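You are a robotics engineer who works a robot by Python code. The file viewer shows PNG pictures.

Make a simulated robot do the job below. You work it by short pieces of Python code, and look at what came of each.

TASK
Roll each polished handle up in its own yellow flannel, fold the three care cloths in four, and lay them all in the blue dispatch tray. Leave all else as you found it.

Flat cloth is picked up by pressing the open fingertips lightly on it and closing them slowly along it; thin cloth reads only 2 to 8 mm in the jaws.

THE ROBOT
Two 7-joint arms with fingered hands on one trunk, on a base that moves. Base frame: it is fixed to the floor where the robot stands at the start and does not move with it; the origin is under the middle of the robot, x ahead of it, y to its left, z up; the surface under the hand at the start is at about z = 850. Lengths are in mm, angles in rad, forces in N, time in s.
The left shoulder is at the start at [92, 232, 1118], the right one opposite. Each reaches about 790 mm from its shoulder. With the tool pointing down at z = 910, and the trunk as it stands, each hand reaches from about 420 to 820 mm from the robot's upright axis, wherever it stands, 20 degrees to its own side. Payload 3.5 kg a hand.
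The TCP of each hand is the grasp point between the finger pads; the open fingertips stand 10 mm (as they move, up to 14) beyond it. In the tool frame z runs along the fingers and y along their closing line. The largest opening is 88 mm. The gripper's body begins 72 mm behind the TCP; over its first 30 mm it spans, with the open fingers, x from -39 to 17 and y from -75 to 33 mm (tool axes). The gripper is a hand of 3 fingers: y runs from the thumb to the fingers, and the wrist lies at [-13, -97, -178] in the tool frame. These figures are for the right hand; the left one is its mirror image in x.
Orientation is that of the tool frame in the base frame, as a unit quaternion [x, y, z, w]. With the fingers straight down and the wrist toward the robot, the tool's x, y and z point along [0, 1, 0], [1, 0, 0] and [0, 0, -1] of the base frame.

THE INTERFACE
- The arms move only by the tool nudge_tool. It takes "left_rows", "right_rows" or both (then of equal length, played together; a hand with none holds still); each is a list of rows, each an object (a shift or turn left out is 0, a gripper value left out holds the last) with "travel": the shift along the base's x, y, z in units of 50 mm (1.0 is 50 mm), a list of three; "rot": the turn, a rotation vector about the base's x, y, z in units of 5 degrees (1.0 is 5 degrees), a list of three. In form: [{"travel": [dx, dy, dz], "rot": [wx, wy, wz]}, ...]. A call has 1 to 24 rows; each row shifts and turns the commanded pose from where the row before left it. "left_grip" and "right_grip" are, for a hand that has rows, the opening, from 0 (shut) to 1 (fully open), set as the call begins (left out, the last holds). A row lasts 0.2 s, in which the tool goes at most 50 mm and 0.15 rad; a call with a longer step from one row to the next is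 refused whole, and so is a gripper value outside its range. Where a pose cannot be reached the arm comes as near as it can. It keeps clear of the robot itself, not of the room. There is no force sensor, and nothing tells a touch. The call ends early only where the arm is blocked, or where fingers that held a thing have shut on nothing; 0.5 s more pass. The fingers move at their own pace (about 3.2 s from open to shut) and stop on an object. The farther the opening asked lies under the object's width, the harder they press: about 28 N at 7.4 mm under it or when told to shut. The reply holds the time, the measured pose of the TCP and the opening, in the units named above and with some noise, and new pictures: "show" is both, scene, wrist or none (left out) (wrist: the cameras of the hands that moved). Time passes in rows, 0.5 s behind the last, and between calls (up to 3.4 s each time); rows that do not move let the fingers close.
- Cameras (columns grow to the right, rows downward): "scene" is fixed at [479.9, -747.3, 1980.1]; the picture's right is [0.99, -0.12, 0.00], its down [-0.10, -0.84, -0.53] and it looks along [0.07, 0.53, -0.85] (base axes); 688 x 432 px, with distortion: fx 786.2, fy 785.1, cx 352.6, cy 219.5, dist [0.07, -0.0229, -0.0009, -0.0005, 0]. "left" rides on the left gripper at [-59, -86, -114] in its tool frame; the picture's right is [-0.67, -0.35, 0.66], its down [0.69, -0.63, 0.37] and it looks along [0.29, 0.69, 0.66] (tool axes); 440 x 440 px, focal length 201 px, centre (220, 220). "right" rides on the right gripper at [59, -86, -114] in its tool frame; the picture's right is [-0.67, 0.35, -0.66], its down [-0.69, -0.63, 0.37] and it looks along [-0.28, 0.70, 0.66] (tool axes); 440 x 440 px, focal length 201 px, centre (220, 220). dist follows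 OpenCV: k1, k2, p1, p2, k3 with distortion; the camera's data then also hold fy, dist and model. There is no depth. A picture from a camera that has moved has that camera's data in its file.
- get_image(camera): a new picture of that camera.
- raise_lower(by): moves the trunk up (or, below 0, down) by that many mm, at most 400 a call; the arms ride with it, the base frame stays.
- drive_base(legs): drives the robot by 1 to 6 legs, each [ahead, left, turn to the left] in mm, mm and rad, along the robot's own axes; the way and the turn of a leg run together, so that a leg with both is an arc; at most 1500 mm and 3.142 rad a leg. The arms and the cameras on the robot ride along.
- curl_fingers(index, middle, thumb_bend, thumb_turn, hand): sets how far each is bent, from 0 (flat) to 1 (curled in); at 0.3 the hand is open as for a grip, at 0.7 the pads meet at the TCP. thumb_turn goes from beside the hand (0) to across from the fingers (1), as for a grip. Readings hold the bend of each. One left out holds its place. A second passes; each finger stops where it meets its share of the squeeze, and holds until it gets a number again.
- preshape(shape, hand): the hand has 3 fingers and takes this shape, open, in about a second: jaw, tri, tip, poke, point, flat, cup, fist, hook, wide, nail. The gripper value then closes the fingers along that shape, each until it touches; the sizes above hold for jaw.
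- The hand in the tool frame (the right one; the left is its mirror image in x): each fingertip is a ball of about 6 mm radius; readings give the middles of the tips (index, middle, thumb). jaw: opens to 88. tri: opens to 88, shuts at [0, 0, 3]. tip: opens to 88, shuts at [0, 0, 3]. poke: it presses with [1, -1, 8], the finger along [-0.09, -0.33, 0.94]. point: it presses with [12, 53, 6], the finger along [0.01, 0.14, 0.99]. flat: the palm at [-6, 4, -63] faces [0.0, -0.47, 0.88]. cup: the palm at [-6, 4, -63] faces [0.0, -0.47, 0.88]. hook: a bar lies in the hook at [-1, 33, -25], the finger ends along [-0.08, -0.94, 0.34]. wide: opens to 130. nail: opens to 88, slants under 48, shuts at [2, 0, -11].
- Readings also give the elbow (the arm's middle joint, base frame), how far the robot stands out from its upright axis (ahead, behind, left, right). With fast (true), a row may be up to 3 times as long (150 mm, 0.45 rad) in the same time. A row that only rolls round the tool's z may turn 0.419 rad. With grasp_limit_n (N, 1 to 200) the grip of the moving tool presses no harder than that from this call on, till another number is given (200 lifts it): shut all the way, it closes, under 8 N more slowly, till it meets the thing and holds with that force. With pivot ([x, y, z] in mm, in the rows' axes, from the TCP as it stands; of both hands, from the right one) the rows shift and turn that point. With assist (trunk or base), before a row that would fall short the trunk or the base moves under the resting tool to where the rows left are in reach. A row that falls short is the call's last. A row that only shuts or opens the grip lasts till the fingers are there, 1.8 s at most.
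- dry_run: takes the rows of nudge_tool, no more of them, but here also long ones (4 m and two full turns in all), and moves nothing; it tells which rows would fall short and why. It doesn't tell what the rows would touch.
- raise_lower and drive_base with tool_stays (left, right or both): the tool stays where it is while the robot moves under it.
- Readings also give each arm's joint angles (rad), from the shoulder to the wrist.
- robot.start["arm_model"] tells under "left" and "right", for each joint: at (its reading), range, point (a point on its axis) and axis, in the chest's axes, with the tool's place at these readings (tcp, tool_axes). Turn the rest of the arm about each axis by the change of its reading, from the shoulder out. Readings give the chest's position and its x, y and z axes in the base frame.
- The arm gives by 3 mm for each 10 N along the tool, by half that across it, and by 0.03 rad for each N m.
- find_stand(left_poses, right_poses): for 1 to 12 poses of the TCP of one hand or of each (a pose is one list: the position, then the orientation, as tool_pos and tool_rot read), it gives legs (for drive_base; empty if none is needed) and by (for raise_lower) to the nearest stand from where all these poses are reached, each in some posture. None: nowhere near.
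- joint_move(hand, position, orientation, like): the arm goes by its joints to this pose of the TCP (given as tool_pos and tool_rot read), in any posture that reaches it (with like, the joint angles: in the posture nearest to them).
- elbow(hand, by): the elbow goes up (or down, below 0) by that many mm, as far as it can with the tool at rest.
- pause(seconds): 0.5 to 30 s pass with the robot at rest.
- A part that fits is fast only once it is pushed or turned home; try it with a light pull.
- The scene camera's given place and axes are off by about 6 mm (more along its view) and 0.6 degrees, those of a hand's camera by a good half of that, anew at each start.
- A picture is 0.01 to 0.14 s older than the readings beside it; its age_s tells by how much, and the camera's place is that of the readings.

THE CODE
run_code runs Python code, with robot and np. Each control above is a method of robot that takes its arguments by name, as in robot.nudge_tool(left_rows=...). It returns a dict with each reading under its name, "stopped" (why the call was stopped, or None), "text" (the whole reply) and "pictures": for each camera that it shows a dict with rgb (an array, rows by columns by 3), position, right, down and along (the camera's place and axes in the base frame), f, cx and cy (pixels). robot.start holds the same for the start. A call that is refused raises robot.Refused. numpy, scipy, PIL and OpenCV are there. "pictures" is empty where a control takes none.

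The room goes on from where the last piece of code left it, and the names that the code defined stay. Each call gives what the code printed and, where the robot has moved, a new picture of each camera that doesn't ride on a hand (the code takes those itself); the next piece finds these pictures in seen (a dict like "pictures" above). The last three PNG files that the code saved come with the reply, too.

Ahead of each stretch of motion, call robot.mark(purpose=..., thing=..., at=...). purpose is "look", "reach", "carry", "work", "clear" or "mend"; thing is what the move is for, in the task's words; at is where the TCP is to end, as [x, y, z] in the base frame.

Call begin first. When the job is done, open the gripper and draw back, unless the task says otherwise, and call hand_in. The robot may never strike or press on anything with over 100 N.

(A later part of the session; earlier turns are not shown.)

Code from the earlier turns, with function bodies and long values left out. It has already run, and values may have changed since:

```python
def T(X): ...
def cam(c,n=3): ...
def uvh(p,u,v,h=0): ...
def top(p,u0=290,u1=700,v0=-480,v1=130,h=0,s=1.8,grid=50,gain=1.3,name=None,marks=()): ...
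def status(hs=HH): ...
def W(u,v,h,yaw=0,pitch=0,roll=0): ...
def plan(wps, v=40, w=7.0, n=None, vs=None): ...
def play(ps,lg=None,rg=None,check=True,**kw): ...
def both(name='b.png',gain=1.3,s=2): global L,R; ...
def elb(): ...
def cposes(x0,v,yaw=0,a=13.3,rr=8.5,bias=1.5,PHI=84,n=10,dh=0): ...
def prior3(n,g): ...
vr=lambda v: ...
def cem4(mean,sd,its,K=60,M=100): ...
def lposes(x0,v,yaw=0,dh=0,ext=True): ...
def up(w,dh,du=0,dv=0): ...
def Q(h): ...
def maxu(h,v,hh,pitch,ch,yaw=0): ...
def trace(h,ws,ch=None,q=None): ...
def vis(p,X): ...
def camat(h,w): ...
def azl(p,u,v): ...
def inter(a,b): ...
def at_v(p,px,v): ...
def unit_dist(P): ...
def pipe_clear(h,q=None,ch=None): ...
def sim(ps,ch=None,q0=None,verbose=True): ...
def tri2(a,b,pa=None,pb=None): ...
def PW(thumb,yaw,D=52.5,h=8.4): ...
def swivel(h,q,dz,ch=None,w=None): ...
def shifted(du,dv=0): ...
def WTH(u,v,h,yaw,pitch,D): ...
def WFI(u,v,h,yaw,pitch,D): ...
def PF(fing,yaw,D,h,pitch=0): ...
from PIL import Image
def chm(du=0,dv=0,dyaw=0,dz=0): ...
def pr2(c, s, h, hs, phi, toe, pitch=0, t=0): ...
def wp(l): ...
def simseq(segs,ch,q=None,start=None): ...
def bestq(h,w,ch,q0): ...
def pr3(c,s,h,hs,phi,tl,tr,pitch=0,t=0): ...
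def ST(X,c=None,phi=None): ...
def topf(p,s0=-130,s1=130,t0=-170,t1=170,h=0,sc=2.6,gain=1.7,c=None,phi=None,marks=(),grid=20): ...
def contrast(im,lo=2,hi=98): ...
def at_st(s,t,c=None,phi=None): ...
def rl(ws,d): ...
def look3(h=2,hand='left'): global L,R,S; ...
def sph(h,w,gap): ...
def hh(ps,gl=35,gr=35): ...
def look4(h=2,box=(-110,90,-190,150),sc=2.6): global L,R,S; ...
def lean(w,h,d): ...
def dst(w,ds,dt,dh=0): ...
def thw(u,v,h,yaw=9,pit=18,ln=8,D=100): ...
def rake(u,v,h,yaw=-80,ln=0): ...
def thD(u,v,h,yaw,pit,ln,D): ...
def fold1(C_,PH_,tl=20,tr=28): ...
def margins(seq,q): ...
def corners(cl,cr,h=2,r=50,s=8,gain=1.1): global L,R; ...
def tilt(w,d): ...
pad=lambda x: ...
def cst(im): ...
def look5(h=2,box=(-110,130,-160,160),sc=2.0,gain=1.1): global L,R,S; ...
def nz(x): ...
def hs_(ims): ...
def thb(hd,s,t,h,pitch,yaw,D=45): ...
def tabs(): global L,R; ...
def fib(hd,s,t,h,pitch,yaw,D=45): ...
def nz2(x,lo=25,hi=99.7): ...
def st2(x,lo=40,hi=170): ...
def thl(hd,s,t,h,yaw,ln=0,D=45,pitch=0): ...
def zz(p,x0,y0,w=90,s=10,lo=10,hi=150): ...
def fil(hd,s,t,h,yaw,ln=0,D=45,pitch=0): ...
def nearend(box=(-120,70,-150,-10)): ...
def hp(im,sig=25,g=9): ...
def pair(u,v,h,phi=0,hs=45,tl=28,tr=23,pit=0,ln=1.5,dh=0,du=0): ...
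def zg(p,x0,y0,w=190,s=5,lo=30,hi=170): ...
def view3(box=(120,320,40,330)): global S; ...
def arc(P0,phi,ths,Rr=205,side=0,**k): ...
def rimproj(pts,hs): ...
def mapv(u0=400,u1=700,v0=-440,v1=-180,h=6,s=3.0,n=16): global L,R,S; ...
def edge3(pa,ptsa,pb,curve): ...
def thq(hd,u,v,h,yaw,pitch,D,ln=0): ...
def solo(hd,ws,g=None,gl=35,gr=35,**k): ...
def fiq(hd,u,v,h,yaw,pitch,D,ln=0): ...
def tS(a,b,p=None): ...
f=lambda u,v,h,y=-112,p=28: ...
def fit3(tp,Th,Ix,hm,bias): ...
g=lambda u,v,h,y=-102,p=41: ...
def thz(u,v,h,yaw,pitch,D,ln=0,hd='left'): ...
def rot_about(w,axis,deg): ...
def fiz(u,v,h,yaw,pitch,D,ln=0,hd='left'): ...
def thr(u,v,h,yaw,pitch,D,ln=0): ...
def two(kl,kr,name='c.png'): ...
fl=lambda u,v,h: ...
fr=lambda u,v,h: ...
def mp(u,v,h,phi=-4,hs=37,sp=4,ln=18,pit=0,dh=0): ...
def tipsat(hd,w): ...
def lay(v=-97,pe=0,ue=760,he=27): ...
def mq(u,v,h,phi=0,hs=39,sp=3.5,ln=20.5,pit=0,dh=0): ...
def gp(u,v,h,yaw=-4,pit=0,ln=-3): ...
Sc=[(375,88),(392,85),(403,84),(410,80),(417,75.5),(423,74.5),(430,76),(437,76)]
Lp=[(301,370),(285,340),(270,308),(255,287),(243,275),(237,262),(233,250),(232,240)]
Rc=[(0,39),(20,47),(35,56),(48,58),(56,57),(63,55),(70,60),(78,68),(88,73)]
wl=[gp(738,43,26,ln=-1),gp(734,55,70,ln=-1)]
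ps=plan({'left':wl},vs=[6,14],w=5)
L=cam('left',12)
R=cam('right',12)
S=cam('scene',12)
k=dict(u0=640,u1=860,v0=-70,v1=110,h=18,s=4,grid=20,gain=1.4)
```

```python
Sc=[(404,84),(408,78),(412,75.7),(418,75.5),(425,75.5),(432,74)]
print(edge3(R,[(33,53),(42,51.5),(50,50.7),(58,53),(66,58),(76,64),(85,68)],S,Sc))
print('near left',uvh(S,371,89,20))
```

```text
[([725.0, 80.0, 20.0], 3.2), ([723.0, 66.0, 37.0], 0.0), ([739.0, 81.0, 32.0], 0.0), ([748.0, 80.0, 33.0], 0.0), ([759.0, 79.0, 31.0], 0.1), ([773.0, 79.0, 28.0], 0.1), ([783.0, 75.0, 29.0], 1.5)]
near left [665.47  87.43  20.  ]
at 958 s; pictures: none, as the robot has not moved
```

```python
wl=[gp(734,48,85,ln=-1),W(670,80,150,-14,6),W(570,110,180,-22,10)]
wr=[W(655,-276,154,22,8),W(610,-305,170,22,9),W(550,-340,180,22,10)]
ps=plan({'left':wl,'right':wr},vs=[18,30,30],w=6);print(hh(ps,88,88));q=sim(ps)
robot.mark(purpose='clear',thing='blue dispatch tray',at=list(wl[-1][0]))
try: play(ps,88,88)
except RuntimeError as e: print(e)
status()
L=cam('left',16);R=cam('right',16);S=cam('scene',16)
Image.fromarray(zg(S,350,5,260,5,10,210)).save('a.png')
both('b.png',gain=1.3)
S0=robot.start['pictures']['scene']['rgb'] if 'scene' in robot.start.get('pictures',{}) else None
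if S0 is not None: Image.fromarray(np.vstack([S0,S['rgb']])).resize((1376,1728),Image.LANCZOS).save('c.png')
```

```text
(np.float64(215.8), 0, 0, 5)
left 11 err 0 margin 0.42 bench 198 pipe 895 dq 0.13 q [ 0.68  1.69 -0.23  2.1   1.8  -1.08  0.69] elbow [223. 330. 295.]
right 11 err 0 margin 0.20 bench 256 pipe 131 dq 0.08 q [ 1.44  1.31 -0.88  2.32  1.55 -1.48  1.47] elbow [ 351. -669.  294.]
left uvh [569.8 109.3 180.3] err [-0.2 -0.7  0.3] rot err [ 0.  -0.2 -0.2] gap 87.4 bend [0.3, 0.31, 0.33, 0.98] 
     tips [[613.2, 85.6, 187.4], [618.3, 99.9, 186.0], [523.6, 128.9, 170.6]] q [0.654, 1.693, -0.206, 2.101, 1.805, -1.077, 0.682]
right uvh [ 549.  -342.2  180.2] err [-1.  -2.2  0.2] rot err [-0.1 -0.2 -0. ] gap 82.3 bend [0.3, 0.3, 0.35, 0.98] 
     tips [[592.5, -319.5, 186.7], [599.0, -332.9, 186.4], [503.7, -360.6, 170.3]] q [1.435, 1.316, -0.862, 2.327, 1.552, -1.492, 1.477]
at 960 s; pictures: scene, a.png, b.png, c.png
```

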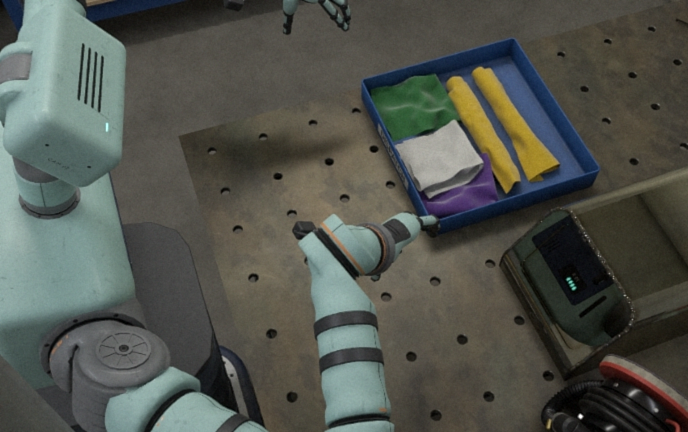

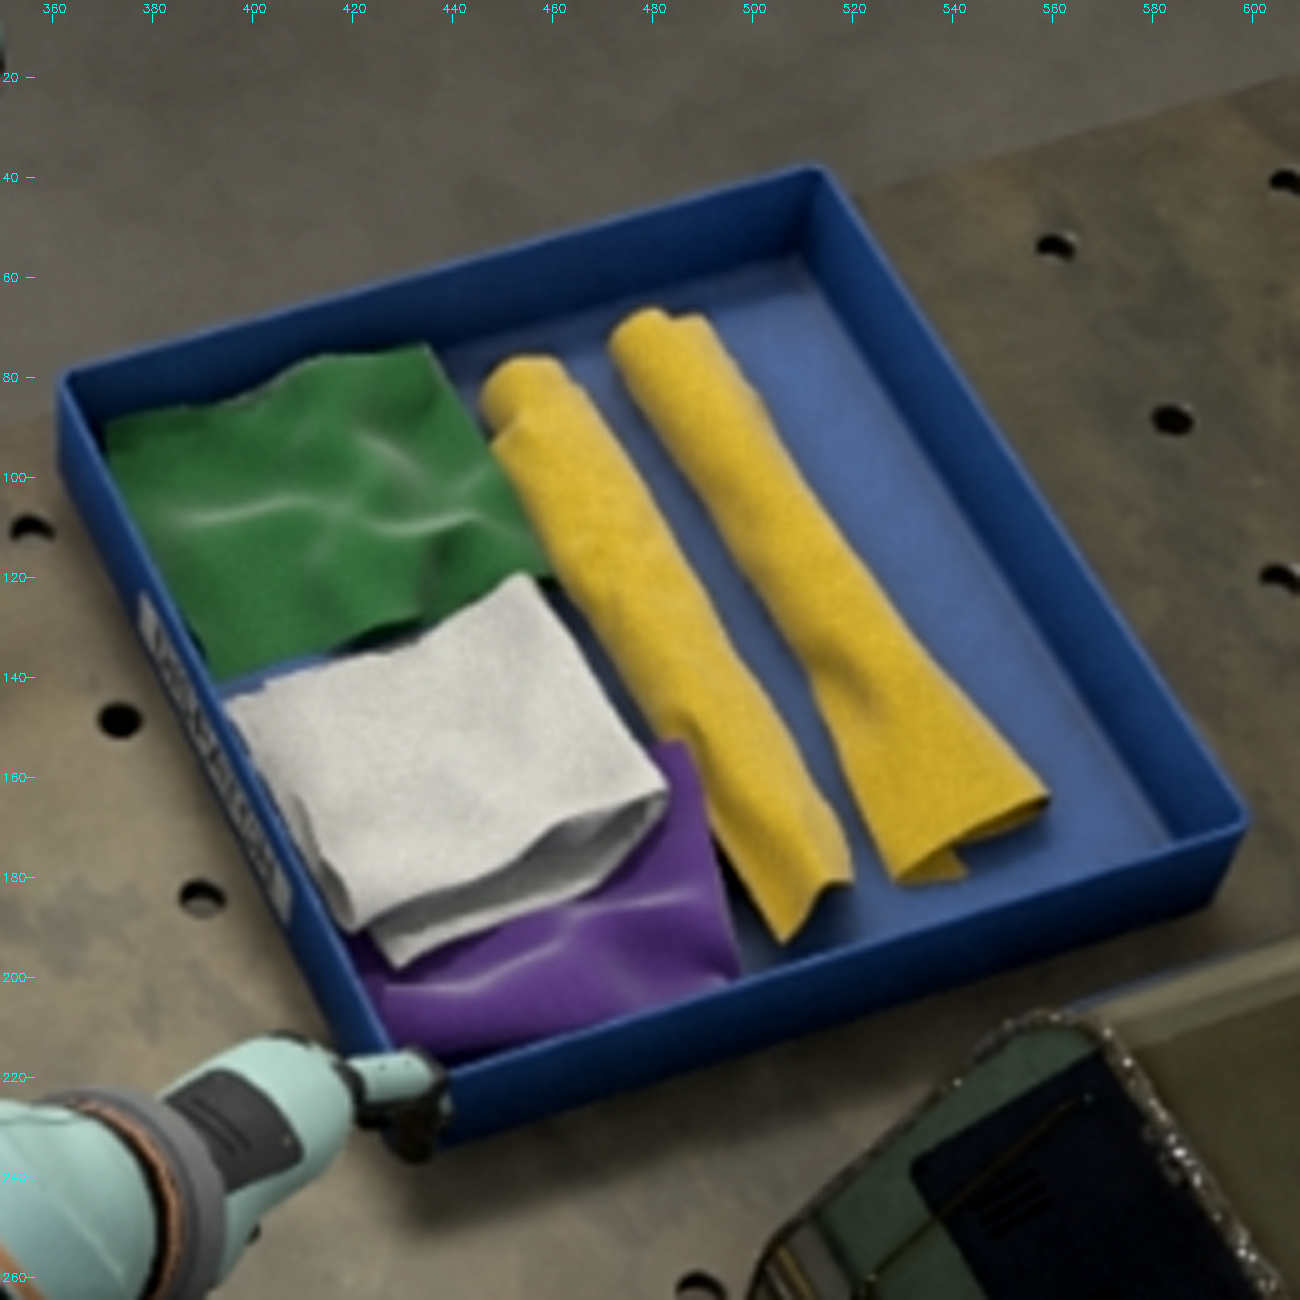

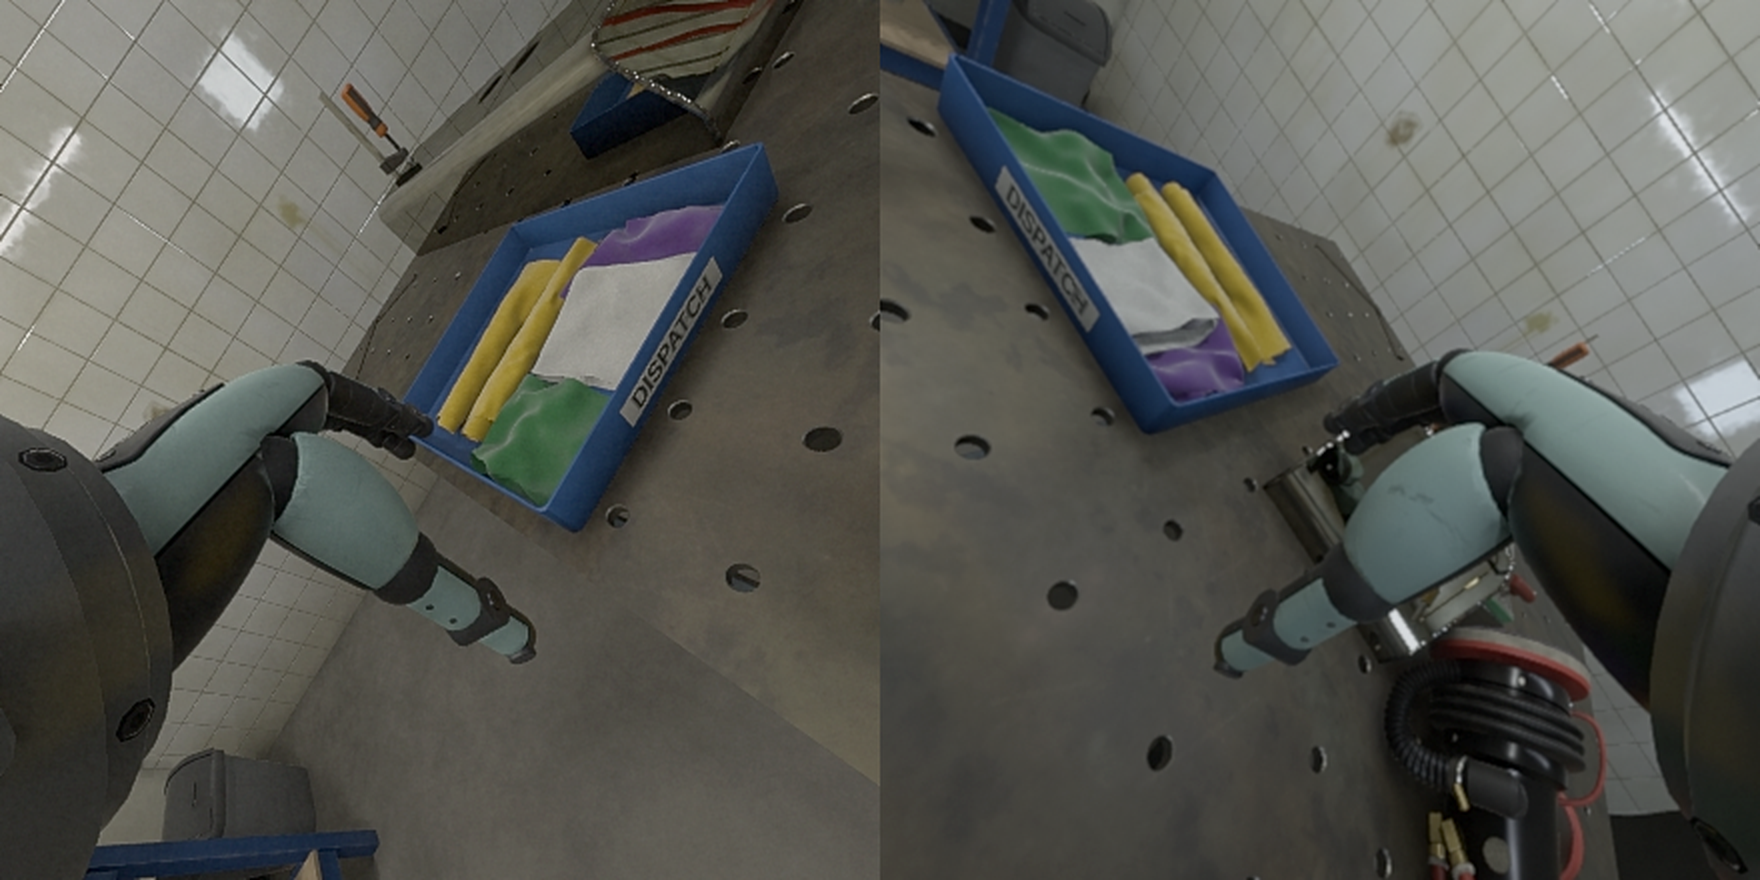

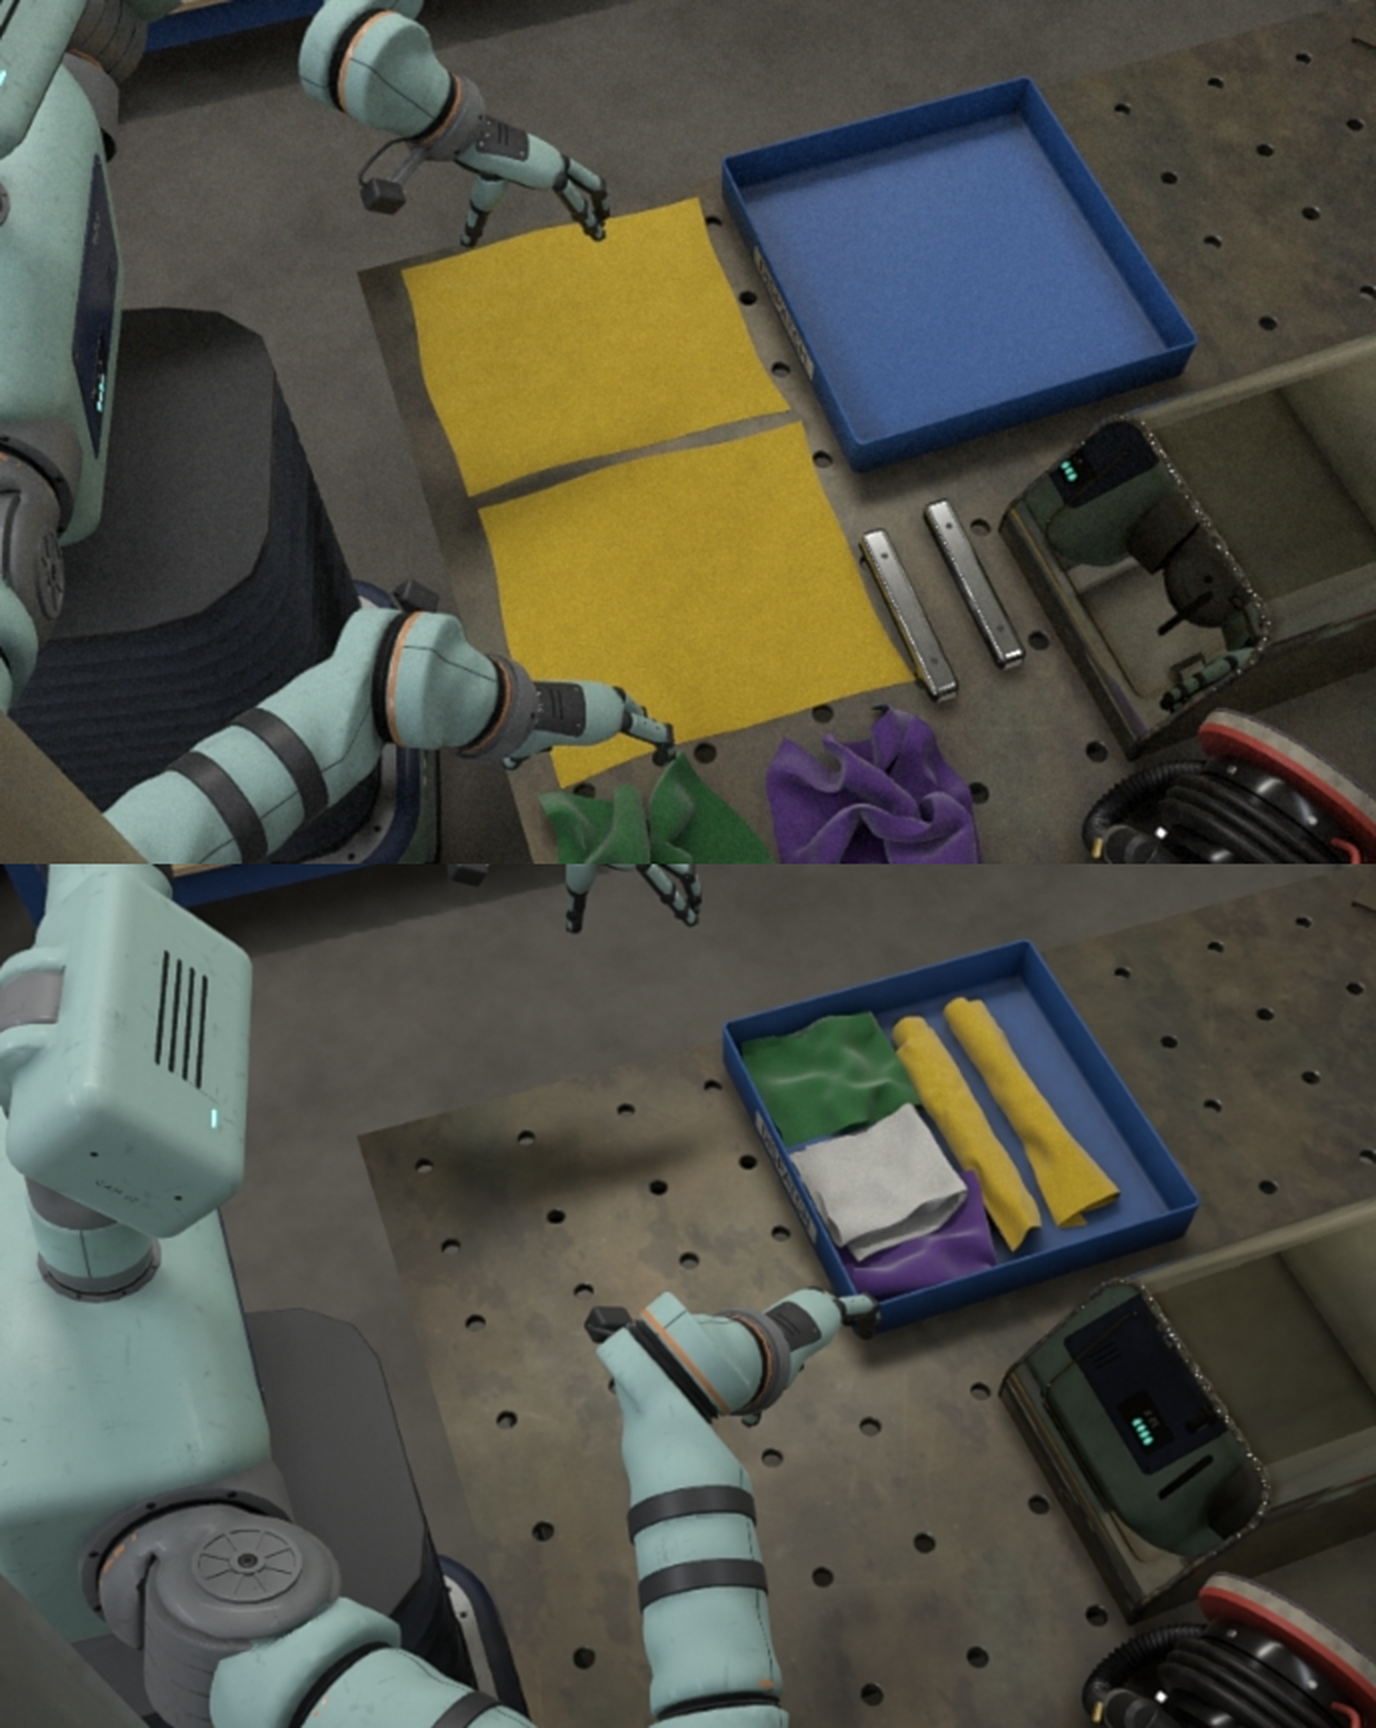

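Request:
hand_in()

```text
Handed in.
```

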